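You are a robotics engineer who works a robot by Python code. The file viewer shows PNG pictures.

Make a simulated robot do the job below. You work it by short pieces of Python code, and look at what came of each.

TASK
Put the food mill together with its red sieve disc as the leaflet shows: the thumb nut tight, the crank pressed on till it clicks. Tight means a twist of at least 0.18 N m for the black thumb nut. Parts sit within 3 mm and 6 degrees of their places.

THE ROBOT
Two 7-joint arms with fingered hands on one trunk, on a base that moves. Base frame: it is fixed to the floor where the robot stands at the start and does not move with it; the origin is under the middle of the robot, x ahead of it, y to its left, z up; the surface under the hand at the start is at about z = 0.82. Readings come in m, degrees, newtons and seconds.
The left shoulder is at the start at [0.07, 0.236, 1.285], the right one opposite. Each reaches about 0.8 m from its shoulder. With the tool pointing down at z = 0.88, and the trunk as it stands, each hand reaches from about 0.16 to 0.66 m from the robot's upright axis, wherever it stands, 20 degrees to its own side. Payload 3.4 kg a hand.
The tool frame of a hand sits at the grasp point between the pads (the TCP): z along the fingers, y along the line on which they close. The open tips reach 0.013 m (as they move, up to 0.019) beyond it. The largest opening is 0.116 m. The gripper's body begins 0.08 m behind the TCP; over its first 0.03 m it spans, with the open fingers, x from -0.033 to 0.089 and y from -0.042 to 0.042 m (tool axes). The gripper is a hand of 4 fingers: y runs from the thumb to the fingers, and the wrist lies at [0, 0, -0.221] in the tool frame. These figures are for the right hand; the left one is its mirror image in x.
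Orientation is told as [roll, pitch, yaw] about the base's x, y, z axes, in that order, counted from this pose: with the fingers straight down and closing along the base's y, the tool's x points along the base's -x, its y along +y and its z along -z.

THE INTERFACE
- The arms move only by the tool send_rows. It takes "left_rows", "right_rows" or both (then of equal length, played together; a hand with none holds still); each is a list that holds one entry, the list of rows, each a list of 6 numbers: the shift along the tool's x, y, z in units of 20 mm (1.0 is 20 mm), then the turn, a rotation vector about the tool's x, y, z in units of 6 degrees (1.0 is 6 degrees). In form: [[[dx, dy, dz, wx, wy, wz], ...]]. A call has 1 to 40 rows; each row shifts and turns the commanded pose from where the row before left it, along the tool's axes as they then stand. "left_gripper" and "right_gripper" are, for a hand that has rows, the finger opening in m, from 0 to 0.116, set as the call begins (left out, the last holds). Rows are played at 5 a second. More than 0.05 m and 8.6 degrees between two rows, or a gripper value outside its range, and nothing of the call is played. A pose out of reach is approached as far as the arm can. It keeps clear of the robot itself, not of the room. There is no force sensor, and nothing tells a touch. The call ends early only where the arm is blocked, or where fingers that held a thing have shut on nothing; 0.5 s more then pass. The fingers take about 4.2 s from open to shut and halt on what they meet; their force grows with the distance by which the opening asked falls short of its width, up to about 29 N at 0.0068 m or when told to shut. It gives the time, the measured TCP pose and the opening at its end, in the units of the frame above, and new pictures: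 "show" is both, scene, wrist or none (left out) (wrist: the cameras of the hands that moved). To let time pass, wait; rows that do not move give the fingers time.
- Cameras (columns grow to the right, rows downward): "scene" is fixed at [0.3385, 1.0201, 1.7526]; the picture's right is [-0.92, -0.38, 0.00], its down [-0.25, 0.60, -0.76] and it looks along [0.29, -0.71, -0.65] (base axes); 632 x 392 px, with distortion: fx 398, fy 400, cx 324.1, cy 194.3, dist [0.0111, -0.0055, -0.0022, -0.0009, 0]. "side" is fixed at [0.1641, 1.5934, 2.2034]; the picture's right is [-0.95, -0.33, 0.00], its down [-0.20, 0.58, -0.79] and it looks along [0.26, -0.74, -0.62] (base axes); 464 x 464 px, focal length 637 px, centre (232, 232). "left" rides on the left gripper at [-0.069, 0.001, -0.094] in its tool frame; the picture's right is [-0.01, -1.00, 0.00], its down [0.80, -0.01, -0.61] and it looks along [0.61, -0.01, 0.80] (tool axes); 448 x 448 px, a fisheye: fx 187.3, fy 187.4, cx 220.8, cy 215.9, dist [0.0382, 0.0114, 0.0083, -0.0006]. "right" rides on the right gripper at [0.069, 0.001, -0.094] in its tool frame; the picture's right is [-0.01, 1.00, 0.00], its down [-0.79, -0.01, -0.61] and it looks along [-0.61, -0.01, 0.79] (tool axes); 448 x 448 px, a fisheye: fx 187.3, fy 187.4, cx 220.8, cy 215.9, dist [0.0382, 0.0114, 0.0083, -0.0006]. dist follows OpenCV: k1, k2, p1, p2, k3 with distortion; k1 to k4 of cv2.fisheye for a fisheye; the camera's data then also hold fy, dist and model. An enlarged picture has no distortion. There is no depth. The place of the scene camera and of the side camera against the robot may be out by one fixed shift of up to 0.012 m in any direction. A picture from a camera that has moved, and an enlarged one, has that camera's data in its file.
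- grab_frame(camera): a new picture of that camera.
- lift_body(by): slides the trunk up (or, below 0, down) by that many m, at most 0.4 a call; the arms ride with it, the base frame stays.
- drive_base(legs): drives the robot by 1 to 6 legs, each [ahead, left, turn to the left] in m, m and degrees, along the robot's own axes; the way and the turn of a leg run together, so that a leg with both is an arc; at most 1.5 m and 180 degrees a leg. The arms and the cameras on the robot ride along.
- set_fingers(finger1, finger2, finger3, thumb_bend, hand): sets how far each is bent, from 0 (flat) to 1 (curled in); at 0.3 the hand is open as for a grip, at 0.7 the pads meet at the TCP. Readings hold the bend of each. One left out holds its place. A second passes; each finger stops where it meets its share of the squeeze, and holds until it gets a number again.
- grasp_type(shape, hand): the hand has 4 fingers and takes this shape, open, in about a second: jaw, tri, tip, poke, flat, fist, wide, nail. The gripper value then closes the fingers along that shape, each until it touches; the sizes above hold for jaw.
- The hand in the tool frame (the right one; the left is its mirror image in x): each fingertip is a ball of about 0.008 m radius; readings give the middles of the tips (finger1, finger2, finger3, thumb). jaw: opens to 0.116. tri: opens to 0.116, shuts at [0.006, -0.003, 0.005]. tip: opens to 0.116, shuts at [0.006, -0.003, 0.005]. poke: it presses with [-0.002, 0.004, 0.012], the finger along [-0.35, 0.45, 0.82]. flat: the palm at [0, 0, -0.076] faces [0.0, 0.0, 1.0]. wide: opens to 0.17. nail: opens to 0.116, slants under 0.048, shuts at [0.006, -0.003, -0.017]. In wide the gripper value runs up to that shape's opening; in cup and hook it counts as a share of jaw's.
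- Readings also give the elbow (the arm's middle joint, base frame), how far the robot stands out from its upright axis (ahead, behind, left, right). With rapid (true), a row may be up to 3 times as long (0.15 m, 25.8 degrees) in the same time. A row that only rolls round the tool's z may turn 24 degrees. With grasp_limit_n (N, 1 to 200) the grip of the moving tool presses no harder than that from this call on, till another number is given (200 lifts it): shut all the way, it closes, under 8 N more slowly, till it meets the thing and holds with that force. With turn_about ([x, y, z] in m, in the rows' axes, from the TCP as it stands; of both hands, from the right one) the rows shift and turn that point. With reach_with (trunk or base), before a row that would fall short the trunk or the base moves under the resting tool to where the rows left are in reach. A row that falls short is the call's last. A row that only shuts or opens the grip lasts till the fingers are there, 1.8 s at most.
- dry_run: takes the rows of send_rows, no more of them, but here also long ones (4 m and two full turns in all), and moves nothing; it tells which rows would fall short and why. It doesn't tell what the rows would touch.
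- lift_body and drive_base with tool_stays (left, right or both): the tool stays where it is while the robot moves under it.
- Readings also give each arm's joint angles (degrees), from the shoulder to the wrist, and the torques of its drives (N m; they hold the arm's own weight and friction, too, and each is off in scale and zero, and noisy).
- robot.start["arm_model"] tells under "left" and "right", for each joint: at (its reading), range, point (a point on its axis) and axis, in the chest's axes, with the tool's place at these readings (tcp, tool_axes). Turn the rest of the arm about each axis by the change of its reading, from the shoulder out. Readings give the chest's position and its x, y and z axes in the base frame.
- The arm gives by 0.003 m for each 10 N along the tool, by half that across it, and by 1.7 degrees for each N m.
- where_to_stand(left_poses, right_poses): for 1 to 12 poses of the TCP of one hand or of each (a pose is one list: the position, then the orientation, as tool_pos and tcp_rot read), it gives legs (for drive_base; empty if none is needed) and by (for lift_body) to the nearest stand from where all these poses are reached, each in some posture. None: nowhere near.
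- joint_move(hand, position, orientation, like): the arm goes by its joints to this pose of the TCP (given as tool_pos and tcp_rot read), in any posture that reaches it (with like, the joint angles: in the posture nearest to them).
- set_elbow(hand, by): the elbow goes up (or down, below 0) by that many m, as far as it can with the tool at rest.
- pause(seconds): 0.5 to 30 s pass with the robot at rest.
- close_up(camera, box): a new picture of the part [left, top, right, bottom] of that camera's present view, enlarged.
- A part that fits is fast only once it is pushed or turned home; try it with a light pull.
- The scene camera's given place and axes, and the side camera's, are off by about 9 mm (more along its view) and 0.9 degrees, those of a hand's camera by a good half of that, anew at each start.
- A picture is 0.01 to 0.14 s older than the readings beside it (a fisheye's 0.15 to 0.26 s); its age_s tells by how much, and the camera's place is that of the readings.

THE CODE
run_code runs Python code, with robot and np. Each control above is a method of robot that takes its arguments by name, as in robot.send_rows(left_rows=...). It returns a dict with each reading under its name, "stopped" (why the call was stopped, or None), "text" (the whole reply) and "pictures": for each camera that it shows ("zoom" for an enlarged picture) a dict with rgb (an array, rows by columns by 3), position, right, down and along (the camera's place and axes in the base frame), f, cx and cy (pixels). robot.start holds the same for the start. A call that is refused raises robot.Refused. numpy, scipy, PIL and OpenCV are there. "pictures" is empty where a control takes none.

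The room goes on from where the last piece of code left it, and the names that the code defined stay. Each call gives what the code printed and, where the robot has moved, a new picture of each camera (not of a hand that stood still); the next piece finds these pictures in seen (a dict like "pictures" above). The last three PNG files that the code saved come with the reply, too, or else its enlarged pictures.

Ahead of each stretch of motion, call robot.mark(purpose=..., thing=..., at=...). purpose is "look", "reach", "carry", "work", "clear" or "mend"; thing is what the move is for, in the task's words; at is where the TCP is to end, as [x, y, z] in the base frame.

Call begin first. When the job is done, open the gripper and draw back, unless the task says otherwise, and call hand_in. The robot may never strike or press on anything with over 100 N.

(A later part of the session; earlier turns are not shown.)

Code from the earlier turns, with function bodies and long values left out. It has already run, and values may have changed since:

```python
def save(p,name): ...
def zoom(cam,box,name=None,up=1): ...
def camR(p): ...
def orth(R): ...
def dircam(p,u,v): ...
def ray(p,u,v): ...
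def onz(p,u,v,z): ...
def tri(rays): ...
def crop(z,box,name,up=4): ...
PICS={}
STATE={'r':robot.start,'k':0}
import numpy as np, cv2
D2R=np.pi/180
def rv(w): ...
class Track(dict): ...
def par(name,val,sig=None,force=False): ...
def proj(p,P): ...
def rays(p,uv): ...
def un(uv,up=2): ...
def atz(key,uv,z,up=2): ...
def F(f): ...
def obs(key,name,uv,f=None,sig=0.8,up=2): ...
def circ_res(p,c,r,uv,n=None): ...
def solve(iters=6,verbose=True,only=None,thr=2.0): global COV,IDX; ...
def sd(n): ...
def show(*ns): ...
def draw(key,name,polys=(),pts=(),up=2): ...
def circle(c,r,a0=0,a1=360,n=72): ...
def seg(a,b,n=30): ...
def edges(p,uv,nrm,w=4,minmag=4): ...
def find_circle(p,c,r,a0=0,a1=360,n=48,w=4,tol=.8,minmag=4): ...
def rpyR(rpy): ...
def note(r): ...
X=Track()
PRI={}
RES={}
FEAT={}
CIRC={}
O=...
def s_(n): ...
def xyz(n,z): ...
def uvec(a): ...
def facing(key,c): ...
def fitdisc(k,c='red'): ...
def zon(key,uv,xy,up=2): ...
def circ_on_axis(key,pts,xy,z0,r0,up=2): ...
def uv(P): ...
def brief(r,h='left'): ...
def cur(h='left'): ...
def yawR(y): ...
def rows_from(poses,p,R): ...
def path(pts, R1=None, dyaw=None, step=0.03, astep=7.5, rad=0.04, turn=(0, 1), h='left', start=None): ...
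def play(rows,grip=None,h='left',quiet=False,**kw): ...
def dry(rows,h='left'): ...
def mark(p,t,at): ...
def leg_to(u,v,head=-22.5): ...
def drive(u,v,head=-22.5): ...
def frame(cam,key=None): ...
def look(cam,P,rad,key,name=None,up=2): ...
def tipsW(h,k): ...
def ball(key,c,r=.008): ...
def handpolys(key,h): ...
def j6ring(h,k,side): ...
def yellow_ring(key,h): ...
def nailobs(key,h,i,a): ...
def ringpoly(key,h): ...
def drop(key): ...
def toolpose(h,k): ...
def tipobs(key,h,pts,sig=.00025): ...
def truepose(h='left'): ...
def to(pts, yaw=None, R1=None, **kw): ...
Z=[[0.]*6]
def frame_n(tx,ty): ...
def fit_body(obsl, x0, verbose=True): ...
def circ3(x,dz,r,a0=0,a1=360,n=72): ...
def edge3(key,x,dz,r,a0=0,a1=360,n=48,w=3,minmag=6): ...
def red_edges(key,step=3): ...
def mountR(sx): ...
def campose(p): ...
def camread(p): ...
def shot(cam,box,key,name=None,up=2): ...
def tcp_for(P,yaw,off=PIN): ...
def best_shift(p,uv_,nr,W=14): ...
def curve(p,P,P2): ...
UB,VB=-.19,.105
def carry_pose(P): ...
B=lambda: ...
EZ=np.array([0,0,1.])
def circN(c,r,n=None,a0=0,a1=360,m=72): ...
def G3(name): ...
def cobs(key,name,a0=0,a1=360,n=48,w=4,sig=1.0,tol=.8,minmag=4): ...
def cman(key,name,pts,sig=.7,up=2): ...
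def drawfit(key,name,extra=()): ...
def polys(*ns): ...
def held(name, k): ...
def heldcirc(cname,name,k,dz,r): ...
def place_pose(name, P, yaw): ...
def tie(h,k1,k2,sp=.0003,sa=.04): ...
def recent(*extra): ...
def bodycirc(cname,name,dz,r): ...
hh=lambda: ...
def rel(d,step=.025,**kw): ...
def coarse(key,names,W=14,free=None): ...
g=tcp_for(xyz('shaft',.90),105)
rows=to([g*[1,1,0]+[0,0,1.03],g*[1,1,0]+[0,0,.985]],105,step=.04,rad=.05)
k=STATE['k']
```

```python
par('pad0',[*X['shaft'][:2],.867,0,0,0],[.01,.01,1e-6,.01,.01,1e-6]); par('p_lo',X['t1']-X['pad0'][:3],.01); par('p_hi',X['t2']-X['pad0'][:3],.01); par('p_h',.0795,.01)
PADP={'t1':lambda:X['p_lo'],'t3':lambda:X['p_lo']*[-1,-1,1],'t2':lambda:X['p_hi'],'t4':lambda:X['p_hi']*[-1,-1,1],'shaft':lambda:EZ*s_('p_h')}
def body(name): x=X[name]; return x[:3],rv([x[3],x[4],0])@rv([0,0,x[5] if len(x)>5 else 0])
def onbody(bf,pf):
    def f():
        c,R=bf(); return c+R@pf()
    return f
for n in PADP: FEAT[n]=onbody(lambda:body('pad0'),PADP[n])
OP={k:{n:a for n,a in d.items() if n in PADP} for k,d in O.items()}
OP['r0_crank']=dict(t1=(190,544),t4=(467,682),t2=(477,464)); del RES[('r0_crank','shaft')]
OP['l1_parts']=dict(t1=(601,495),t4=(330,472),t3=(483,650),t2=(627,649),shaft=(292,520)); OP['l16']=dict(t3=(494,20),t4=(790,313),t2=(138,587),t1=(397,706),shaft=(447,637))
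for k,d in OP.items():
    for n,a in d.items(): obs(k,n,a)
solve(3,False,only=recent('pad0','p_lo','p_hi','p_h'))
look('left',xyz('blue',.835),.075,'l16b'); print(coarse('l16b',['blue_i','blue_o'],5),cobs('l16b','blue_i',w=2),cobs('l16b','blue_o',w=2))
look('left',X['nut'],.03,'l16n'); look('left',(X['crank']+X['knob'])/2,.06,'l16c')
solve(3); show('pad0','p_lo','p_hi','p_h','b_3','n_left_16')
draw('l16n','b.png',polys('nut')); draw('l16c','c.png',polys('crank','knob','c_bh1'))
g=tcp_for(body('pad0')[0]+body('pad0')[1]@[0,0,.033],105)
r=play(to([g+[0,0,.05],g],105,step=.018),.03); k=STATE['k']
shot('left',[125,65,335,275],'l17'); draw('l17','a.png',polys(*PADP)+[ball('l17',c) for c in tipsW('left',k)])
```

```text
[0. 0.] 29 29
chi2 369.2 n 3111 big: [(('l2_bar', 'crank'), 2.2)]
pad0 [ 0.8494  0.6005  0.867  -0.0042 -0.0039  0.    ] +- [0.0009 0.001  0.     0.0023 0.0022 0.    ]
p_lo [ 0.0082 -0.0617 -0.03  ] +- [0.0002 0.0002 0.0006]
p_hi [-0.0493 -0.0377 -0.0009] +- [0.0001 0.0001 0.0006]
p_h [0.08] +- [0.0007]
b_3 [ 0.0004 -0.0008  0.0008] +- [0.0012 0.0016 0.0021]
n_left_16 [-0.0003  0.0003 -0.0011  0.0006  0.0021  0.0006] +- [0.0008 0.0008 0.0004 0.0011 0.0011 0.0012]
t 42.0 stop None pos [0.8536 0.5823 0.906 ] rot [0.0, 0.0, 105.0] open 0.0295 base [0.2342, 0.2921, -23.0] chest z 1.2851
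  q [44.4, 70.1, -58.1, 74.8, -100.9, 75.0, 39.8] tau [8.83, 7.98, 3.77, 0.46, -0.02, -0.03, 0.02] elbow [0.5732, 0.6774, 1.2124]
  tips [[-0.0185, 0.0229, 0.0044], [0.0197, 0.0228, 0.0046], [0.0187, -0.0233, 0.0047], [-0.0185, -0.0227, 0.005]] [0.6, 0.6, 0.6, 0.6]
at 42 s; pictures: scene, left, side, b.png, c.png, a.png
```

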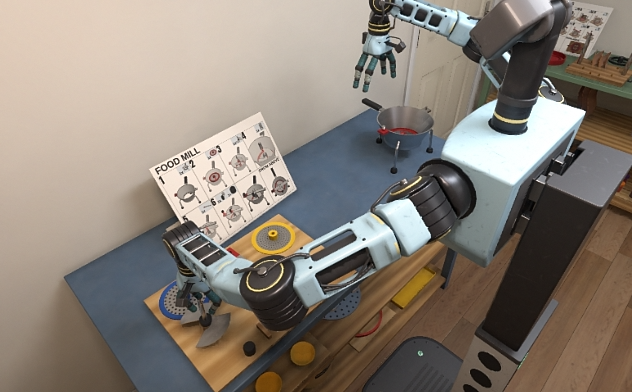

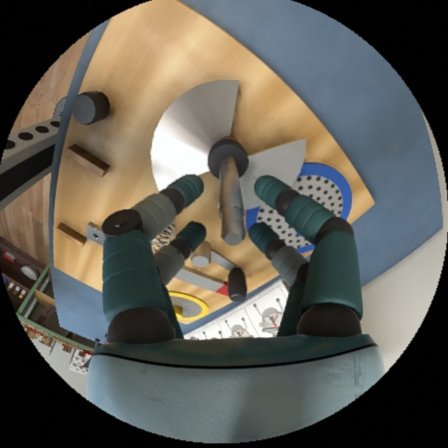

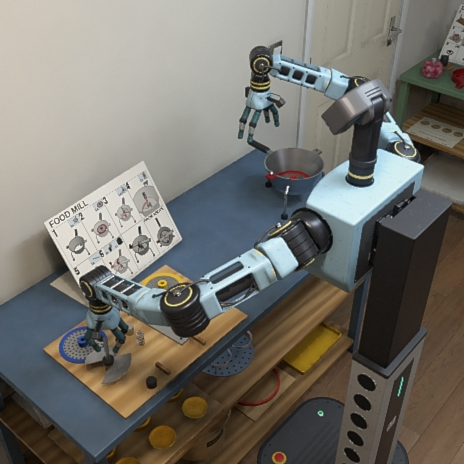

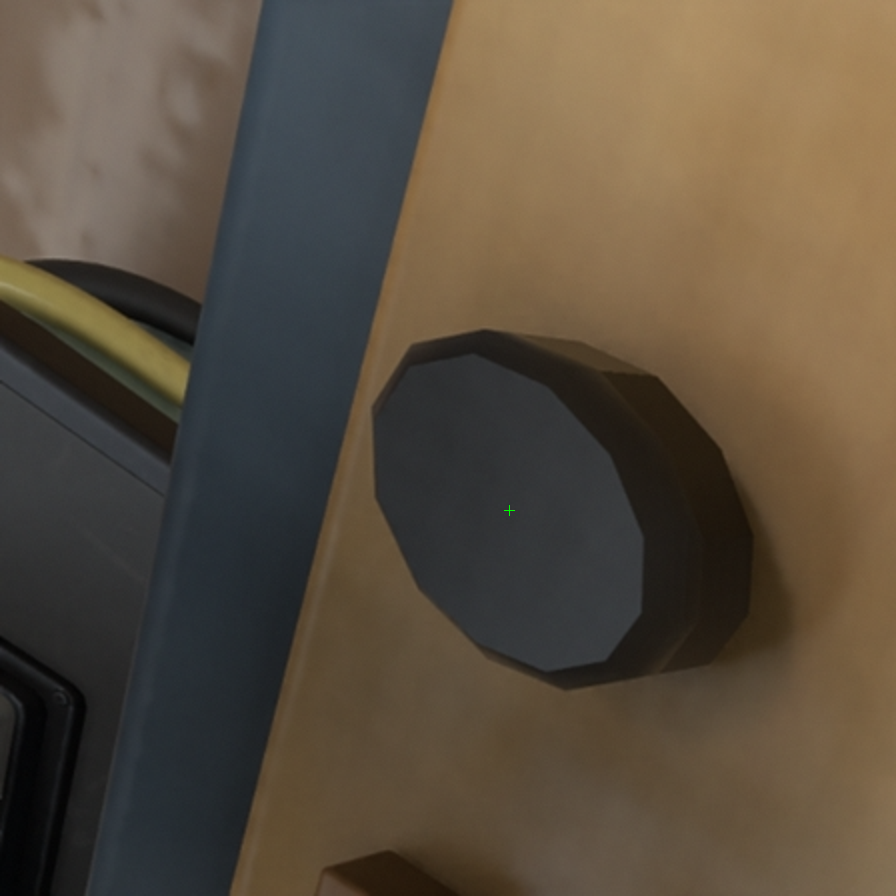

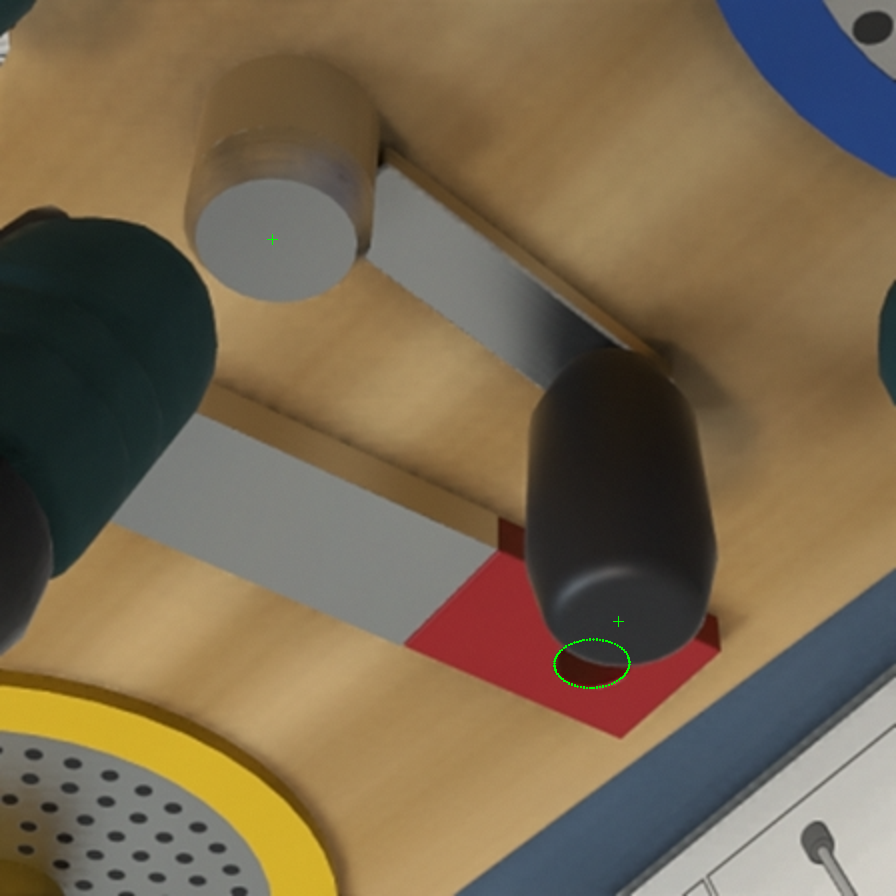

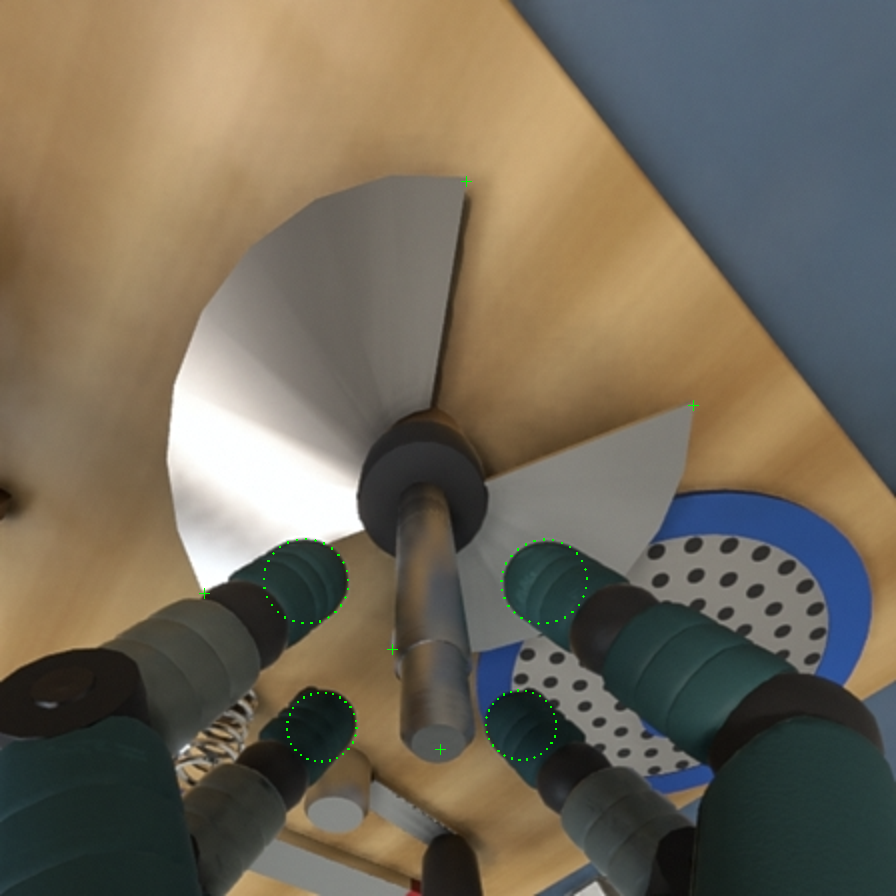

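```python
for n,a in dict(t3=(467,178),t4=(692,403),shaft=(438,741),crank=(335,814)).items(): obs('l17',n,a)
obs('l16n','nut',(510,511),sig=1.5); obs('l16c','crank',(276,240)); obs('l16c','knob',(622,620),sig=2)
solve(3,False,only=recent()); t,R=truepose(); print(R.T@(body('pad0')[0]+[0,0,.033]-t))
r=play(Z,0,grasp_limit_n=15)
shot('left',[125,65,335,275],'l18','a.png')
T=np.array(r['left_fingertips']); print(T[0,1]-T[3,1])
if T[0,1]-T[3,1]>.015:
    mark('carry','paddle',tcp_for(xyz('bowl',.965),100))
    r=play(rel([0,0,.045],step=.008)); shot('left',[125,65,335,275],'l19','b.png'); look('scene',xyz('pad0',.9),.075,'sc19','c.png'); look('side',xyz('pad0',.9),.075,'sd19')
```

```text
[-0.0195 -0.0004  0.0068]
t 43.8 stop None pos [0.8537 0.5823 0.9056] rot [-0.1, 0.1, 105.0] open 0.0068 base [0.2342, 0.2921, -23.0] chest z 1.285
  q [44.4, 70.1, -58.1, 74.9, -100.9, 74.9, 39.8] tau [9.61, 8.58, 4.12, 0.14, -0.01, -0.01, -0.04] elbow [0.5732, 0.6774, 1.2124]
  tips [[-0.0181, 0.0101, 0.0048], [0.019, 0.0055, 0.004], [0.019, -0.0055, 0.0046], [-0.0189, -0.0118, 0.0034]] [0.69, 0.72, 0.71, 0.66]
0.0219
t 45.6 stop None pos [0.8541 0.5808 0.9522] rot [-0.1, 0.1, 105.0] open 0.0068 base [0.2342, 0.2921, -23.0] chest z 1.285
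  q [47.4, 73.5, -56.0, 79.5, -99.7, 80.5, 41.2] tau [10.22, 8.13, 4.46, 0.14, 0.03, 0.1, -0.05] elbow [0.5698, 0.6909, 1.2295]
  tips [[-0.0181, 0.0101, 0.0048], [0.019, 0.0055, 0.004], [0.019, -0.0055, 0.0046], [-0.0189, -0.0118, 0.0034]] [0.69, 0.72, 0.71, 0.66]
at 46 s; pictures: scene, left, side, a.png, b.png, c.png
```

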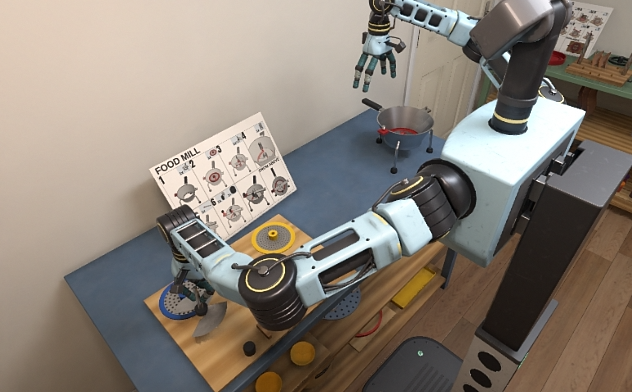

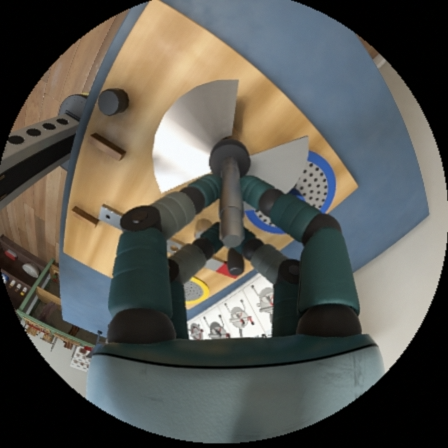

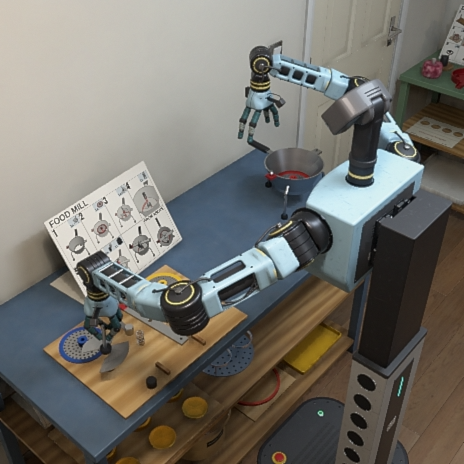

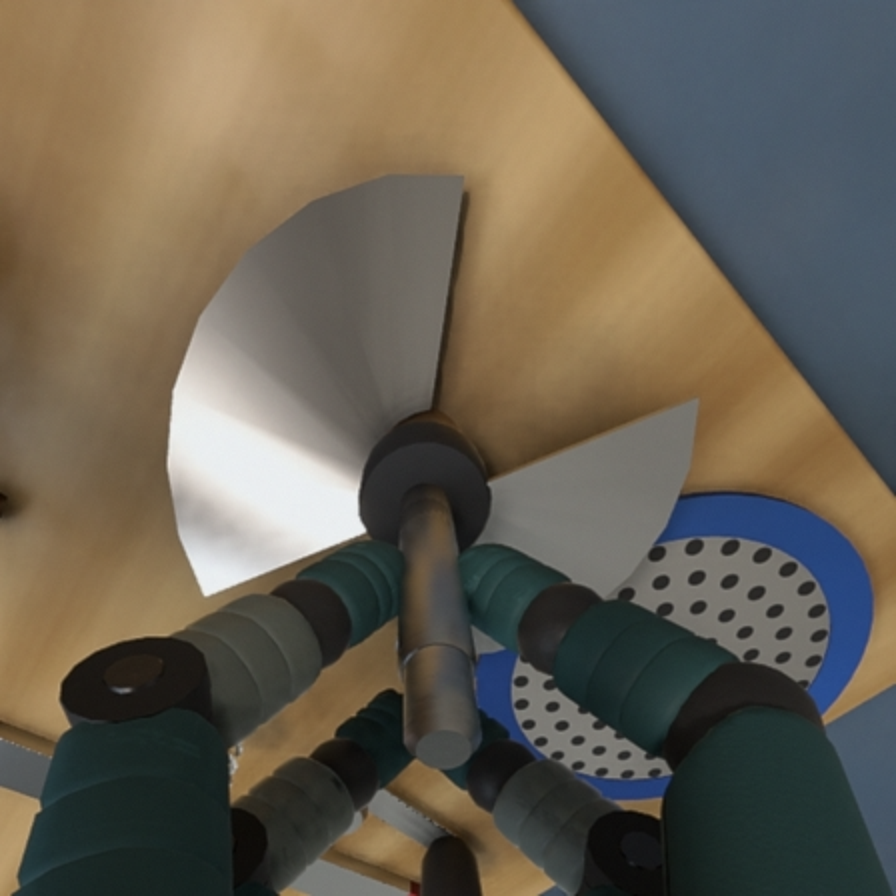

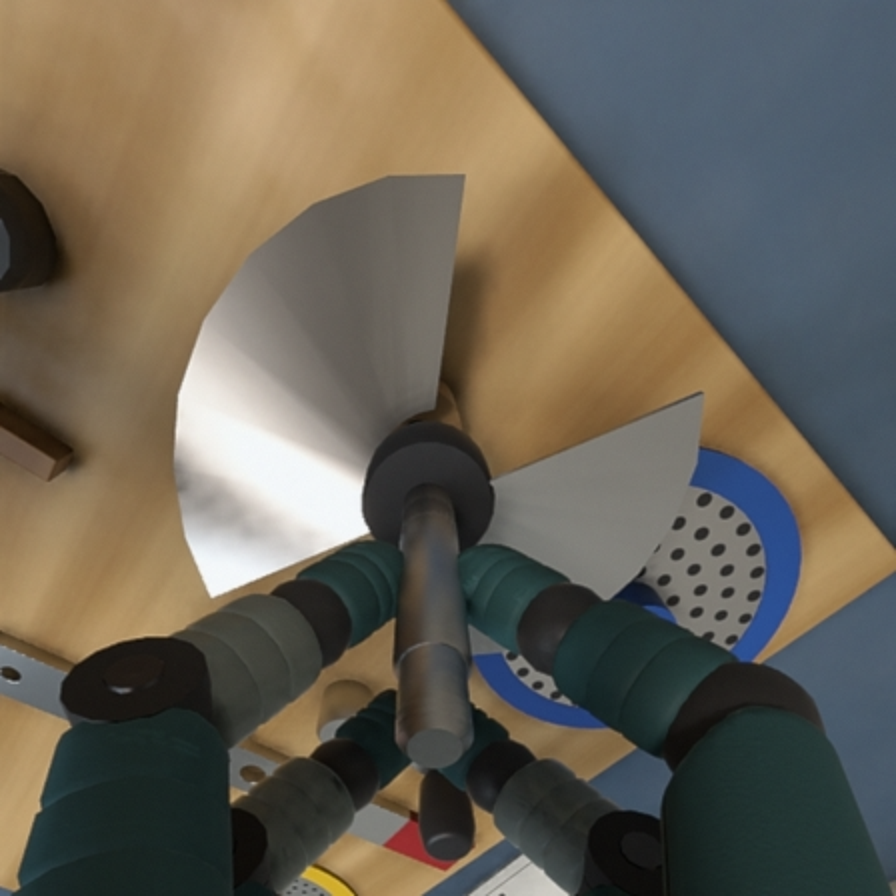

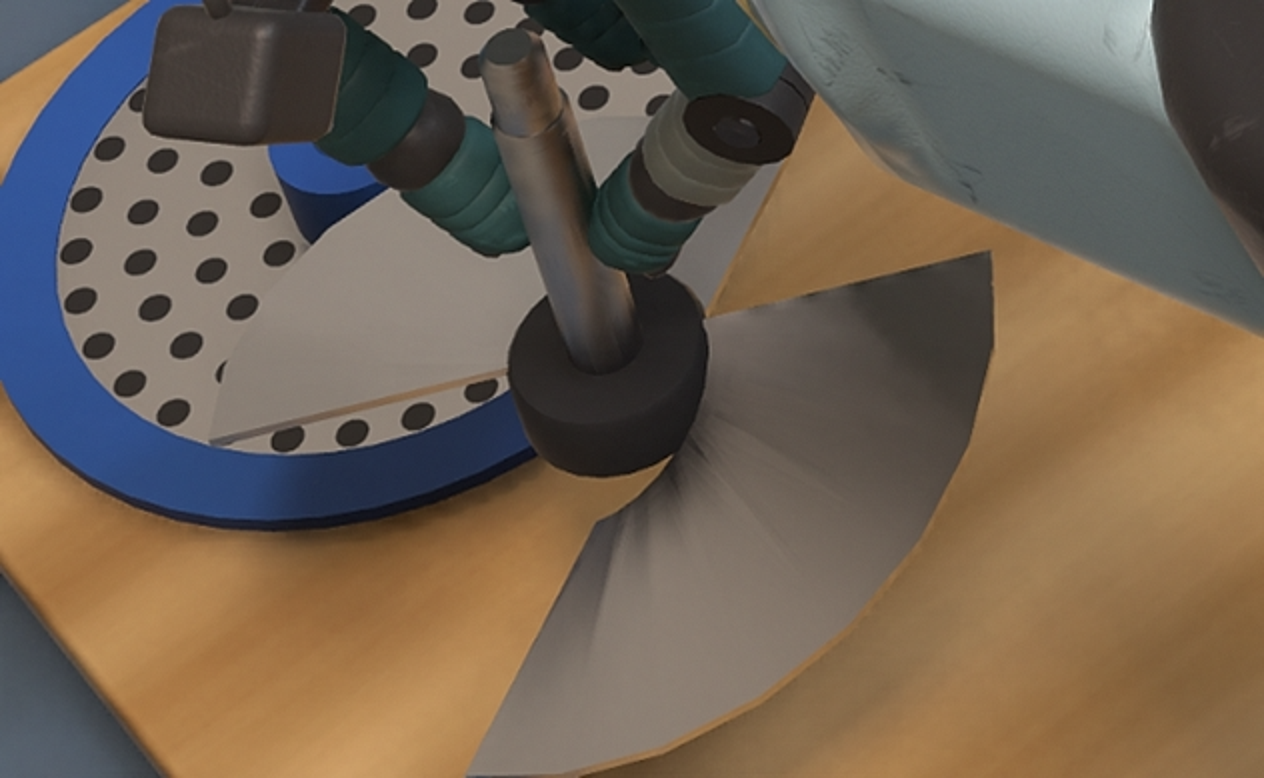

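```python
goal=tcp_for(xyz('bowl',1.083),100); t,R=truepose(); c=carry_pose(goal)
rows=to([t+[0,0,.05],c],100,rad=.05,step=.035); dry(rows); r=play(rows,quiet=True)
r=drive(UB+.008,VB); k=STATE['k']; print(k)
shot('left',[125,65,335,275],'l21','a.png'); look('scene',xyz('bowl',1.05),.07,'sc21','b.png'); look('side',xyz('bowl',1.06),.09,'sd21'); shot('right',[305,100,405,205],'r21','c.png'); shot('left',[118,25,335,240],'l21r'); look('left',FEAT['stud']()-[0,0,.01],.022,'l21s')
```

```text
17 rows: every row is in reach
left fingertips at the last pose, as now bent (base frame): [[0.778, 0.162, 1.084], [0.789, 0.125, 1.085], [0.799, 0.127, 1.085], [0.799, 0.166, 1.085]]
leg [ 0.0051 -0.5415  0.    ] uv [-0.173   0.1099]
t 54.2 stop None pos [ 0.5883 -0.3502  1.0902] rot [0.2, 0.1, 100.3] open 0.0068 base [0.0353, -0.2019, -22.1] chest z 1.2845
  q [80.0, 13.1, -66.6, 63.4, -108.6, 103.9, 78.9] tau [16.86, -0.21, 3.66, 1.48, 0.04, 0.08, -0.02] elbow [0.4518, -0.0797, 1.2465]
  tips [[-0.0181, 0.0101, 0.0048], [0.019, 0.0055, 0.004], [0.019, -0.0055, 0.0046], [-0.0189, -0.0118, 0.0034]] [0.69, 0.72, 0.71, 0.66]
21
at 54 s; pictures: scene, right, left, side, a.png, b.png, c.png
```

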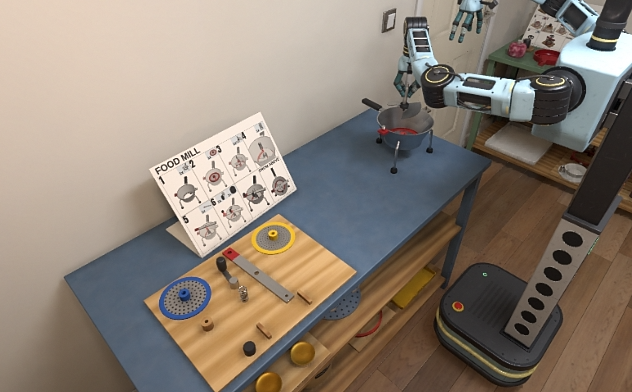

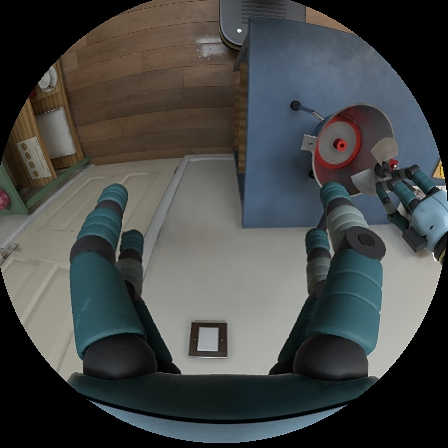

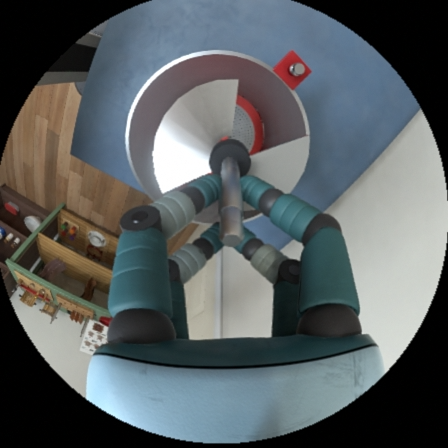

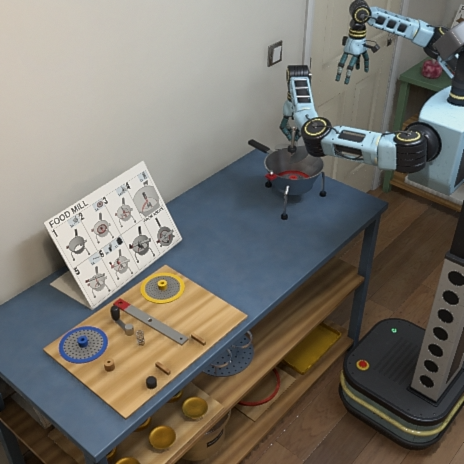

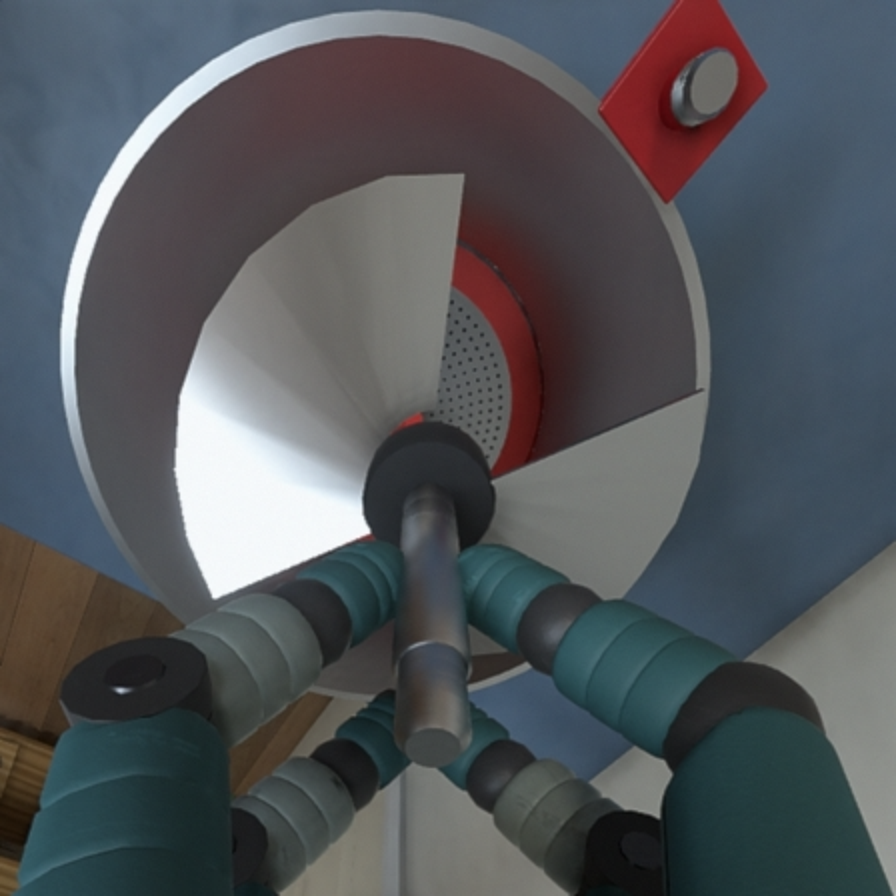

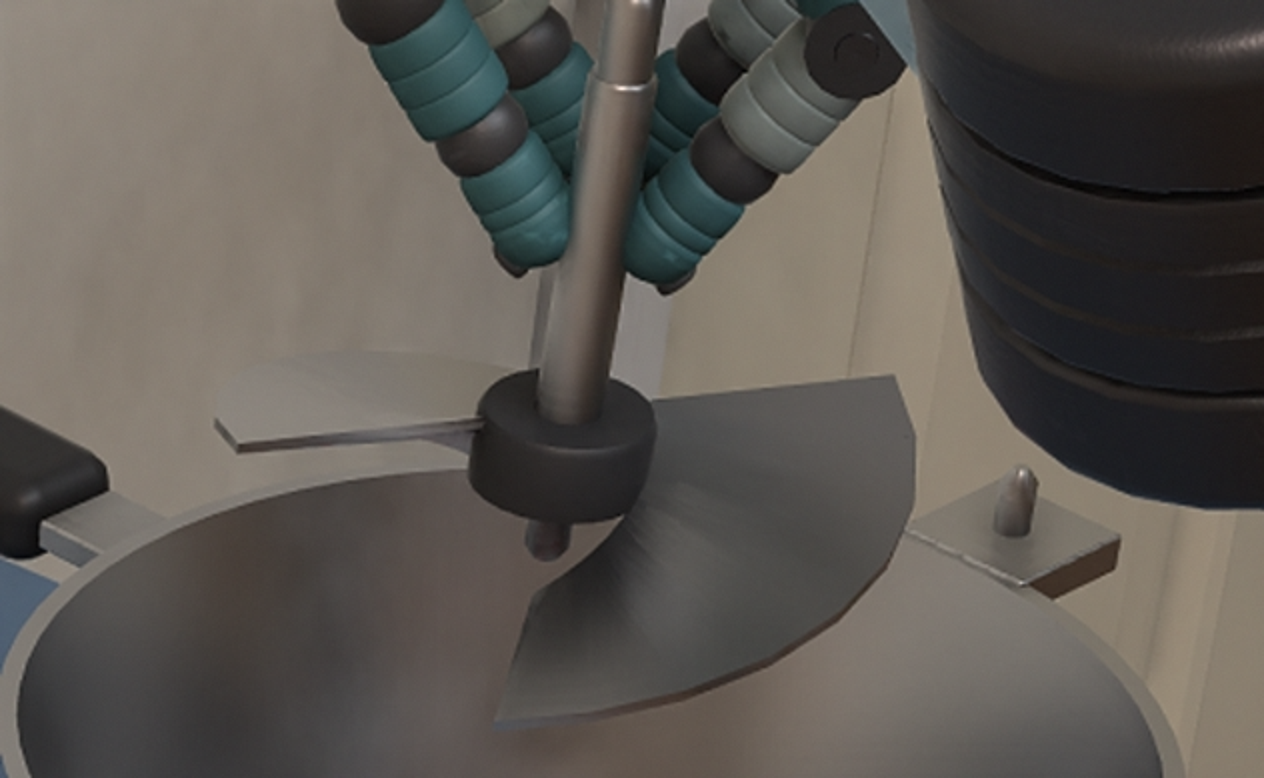

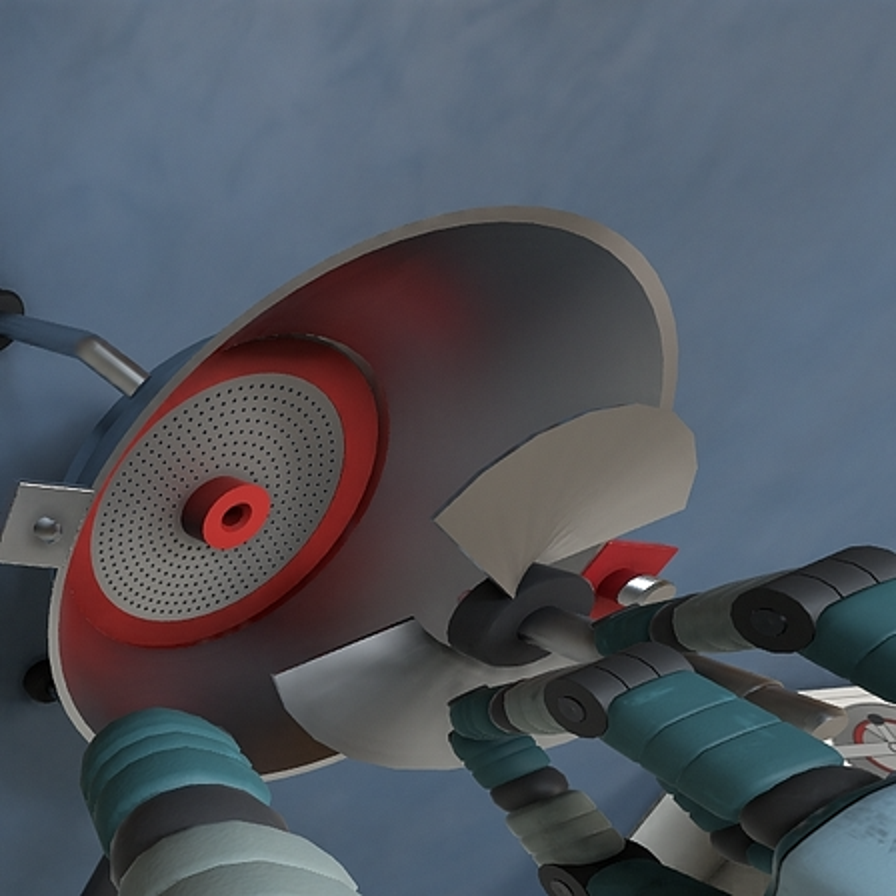

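```python
BSIG=[.0012,.0012,.1*D2R]
for n in X:
    if n.startswith('b_'): PRI[n]=(np.zeros(3),np.array(BSIG))
par('hp',[-.019,0,.038,0,0,105*D2R],[.003]*3+[.1]*3)
def padobs(key,name,d,sig=.8):
    k=PICS[key]['k']
    for n,a in d.items(): obs(key,'h'+n,a,onbody(lambda:held(name,k),PADP[n]),sig)
padobs('l21','hp',dict(t3=(464,174),t4=(703,391),t2=(214,599),shaft=(433,747)))
padobs('sc21','hp',dict(t4=(238,444),t2=(894,375),t3=(496,719)),1.5)
padobs('r21','hp',dict(t2=(436,520),t4=(276,676)),1e3)
obs('l21','stud',(713,83)); obs('sc21','pin',(1022,467),sig=1.5); obs('r21','dh',(236,515),lambda:CIRC['d_h']()[0])
solve(4,False,only=recent('hp'))
print([cobs(k,n,w=1.8) for k in('l21r','r21') for n in('rimo','rimi')],cobs('l21s','c_stud',w=3,n=24,sig=1.5),cobs('r21','d_i',w=2),cobs('r21','d_h',w=2))
solve(3,False,only=recent('hp')); c,R=held('hp',21); print(X['hp'],c,R[:,2])
def padpolys(bf):
    c,R=bf(); return [onbody(bf,PADP[n])()[None] for n in PADP]+[circN(c+R[:,2]*z,r,R[:,2],m=24) for z,r in((-.03,.002),(-.027,.0036),(0,.0145),(-.015,.016),(.065,.0058),(0,.0058),(.08,.0036))]
look('right',c,.07,'r21z'); print(PICS['r21z']['f'])
for k,f in(('sc21','a.png'),('r21z','b.png'),('l21','c.png')): draw(k,f,padpolys(lambda:held('hp',21)))
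```

```text
[23, 30, 29, 27] 22 48 47
[-0.0201 -0.0014  0.037   0.0344 -0.0133  1.7899] [ 0.5878 -0.3303  1.0525] [-0.0276  0.0118  0.9995]
492.9
at 54 s; pictures: a.png, b.png, c.png
```

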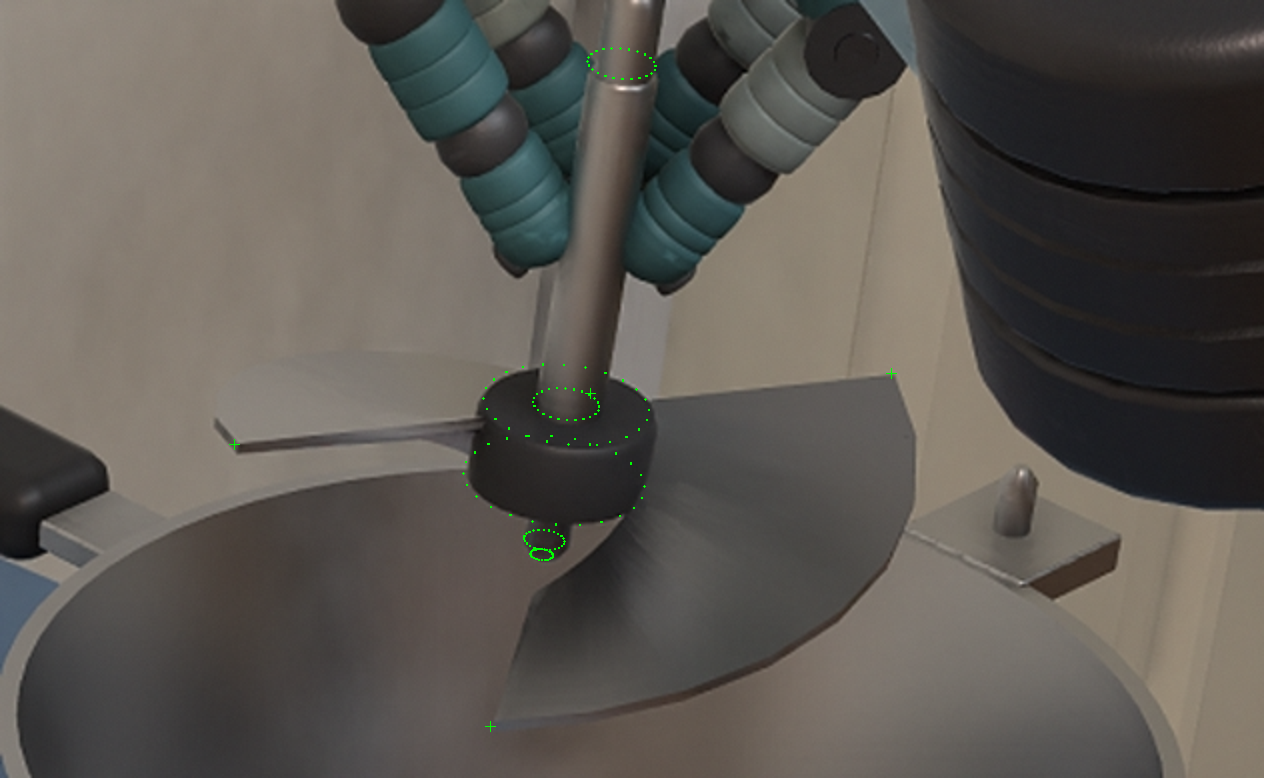

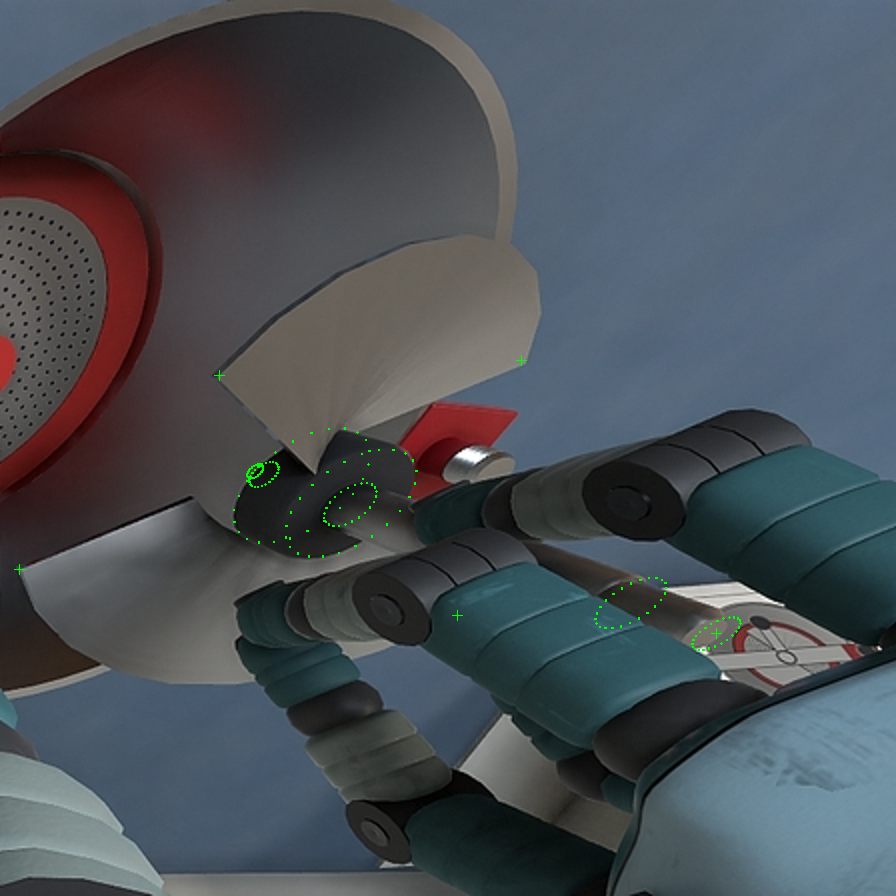

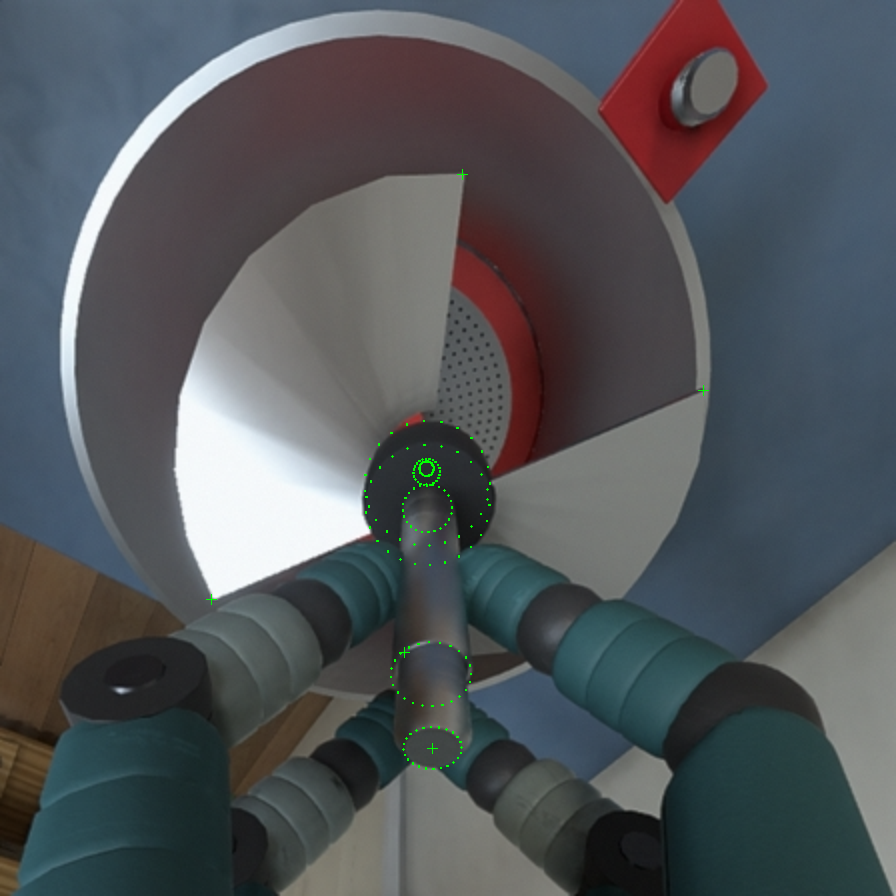

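```python
del RES[('r21','ht2')],RES[('r21','ht4')]
par('p_pin',-.03,.002); PADP['pint']=lambda:EZ*s_('p_pin')
padobs('sc21','hp',dict(pint=(546,554)),1.2); padobs('r21z','hp',dict(t2=(221,376),t3=(525,362),t1=(21,570),shaft=(715,633)))
solve(4); show('cam_left','cam_right','b_2','b_3','b_4','hp','bowl','disc','p_lo','p_hi','p_pin'); c,R=held('hp',21); print(c,R[:,2])
print({k[1]:f().round(1) for k,f in RES.items() if k[0] in('sc21','l21')})
hole=CIRC['d_h']()[0]; print(hole)
PYAW=np.degrees(X['bowl'][2])-90-np.degrees(np.arctan2(*(X['p_lo']-X['p_hi'])[1::-1])); print(PYAW)
p,R=place_pose('hp',hole+[0,0,.035],PYAW)
r=play(to([p+[0,0,.06],p],R1=R,step=.02)); k=STATE['k']; print(k)
shot('left',[125,65,335,275],'l22'); look('scene',xyz('bowl',.97),.07,'sc22'); shot('right',[300,100,395,205],'r22'); tie('right',21,22)
for kk,f in(('sc22','a.png'),('r22','b.png'),('l22','c.png')): draw(kk,f,padpolys(lambda:held('hp',22))+polys('d_i','d_h','d_c','rimo'))
```

```text
chi2 407.3 n 3411 big: [(('l2_bar', 'crank'), 2.3)]
cam_left [-0.0041 -0.003  -0.0016 -0.0035 -0.0046 -0.0009] +- [0.0001 0.0002 0.0004 0.0008 0.0009 0.0009]
cam_right [-0.001  -0.0074  0.0072 -0.0023 -0.012   0.001 ] +- [0.0006 0.0005 0.0005 0.0009 0.001  0.0011]
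b_2 [ 0.0003 -0.0008 -0.0009] +- [0.0007 0.0008 0.0012]
b_3 [ 0.0002 -0.0002 -0.0001] +- [0.0008 0.0009 0.0012]
b_4 [ 0.0002 -0.0001  0.0004] +- [0.0008 0.0008 0.0013]
hp [-0.0201 -0.0013  0.0367  0.033  -0.014   1.7894] +- [0.0003 0.0002 0.0004 0.0028 0.0028 0.0031]
bowl [ 0.5786 -0.3465  1.073 ] +- [0.0006 0.0008 0.0016]
disc [ 0.5788 -0.3473  0.8979 -0.0023  0.002 ] +- [0.0006 0.0008 0.0005 0.0023 0.0027]
p_lo [ 0.0082 -0.0616 -0.0297] +- [0.0001 0.0001 0.0006]
p_hi [-0.0492 -0.0376 -0.001 ] +- [0.0001 0.0001 0.0005]
p_pin [-0.03] +- [0.0007]
[ 0.5873 -0.3299  1.0527] [-0.0269  0.0108  0.9996]
{'ht3': array([-1.4,  1.5]), 'ht4': array([-0.7, -0.2]), 'ht2': array([-0.7, -0.7]), 'hshaft': array([-0.3,  0.6]), 'stud': array([0.7, 0.4]), 'pin': array([ 0. , -0.3]), 'hpint': array([-1.3, -0.2])}
[ 0.5788 -0.3472  0.9166]
-5.802378986435691
t 56.1 stop None pos [ 0.5811 -0.3681  0.9876] rot [1.4, -0.9, 96.7] open 0.0068 base [0.0353, -0.2019, -22.1] chest z 1.2847
  q [72.4, 8.4, -72.0, 55.7, -112.0, 93.3, 73.3] tau [16.16, -0.95, 3.21, 2.13, -0.02, 0.02, 0.05] elbow [0.4397, -0.1007, 1.2106]
  tips [[-0.0181, 0.0101, 0.0048], [0.019, 0.0055, 0.004], [0.019, -0.0055, 0.0046], [-0.0189, -0.0118, 0.0034]] [0.69, 0.72, 0.71, 0.66]
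22
at 56 s; pictures: scene, left, side, a.png, b.png, c.png
```

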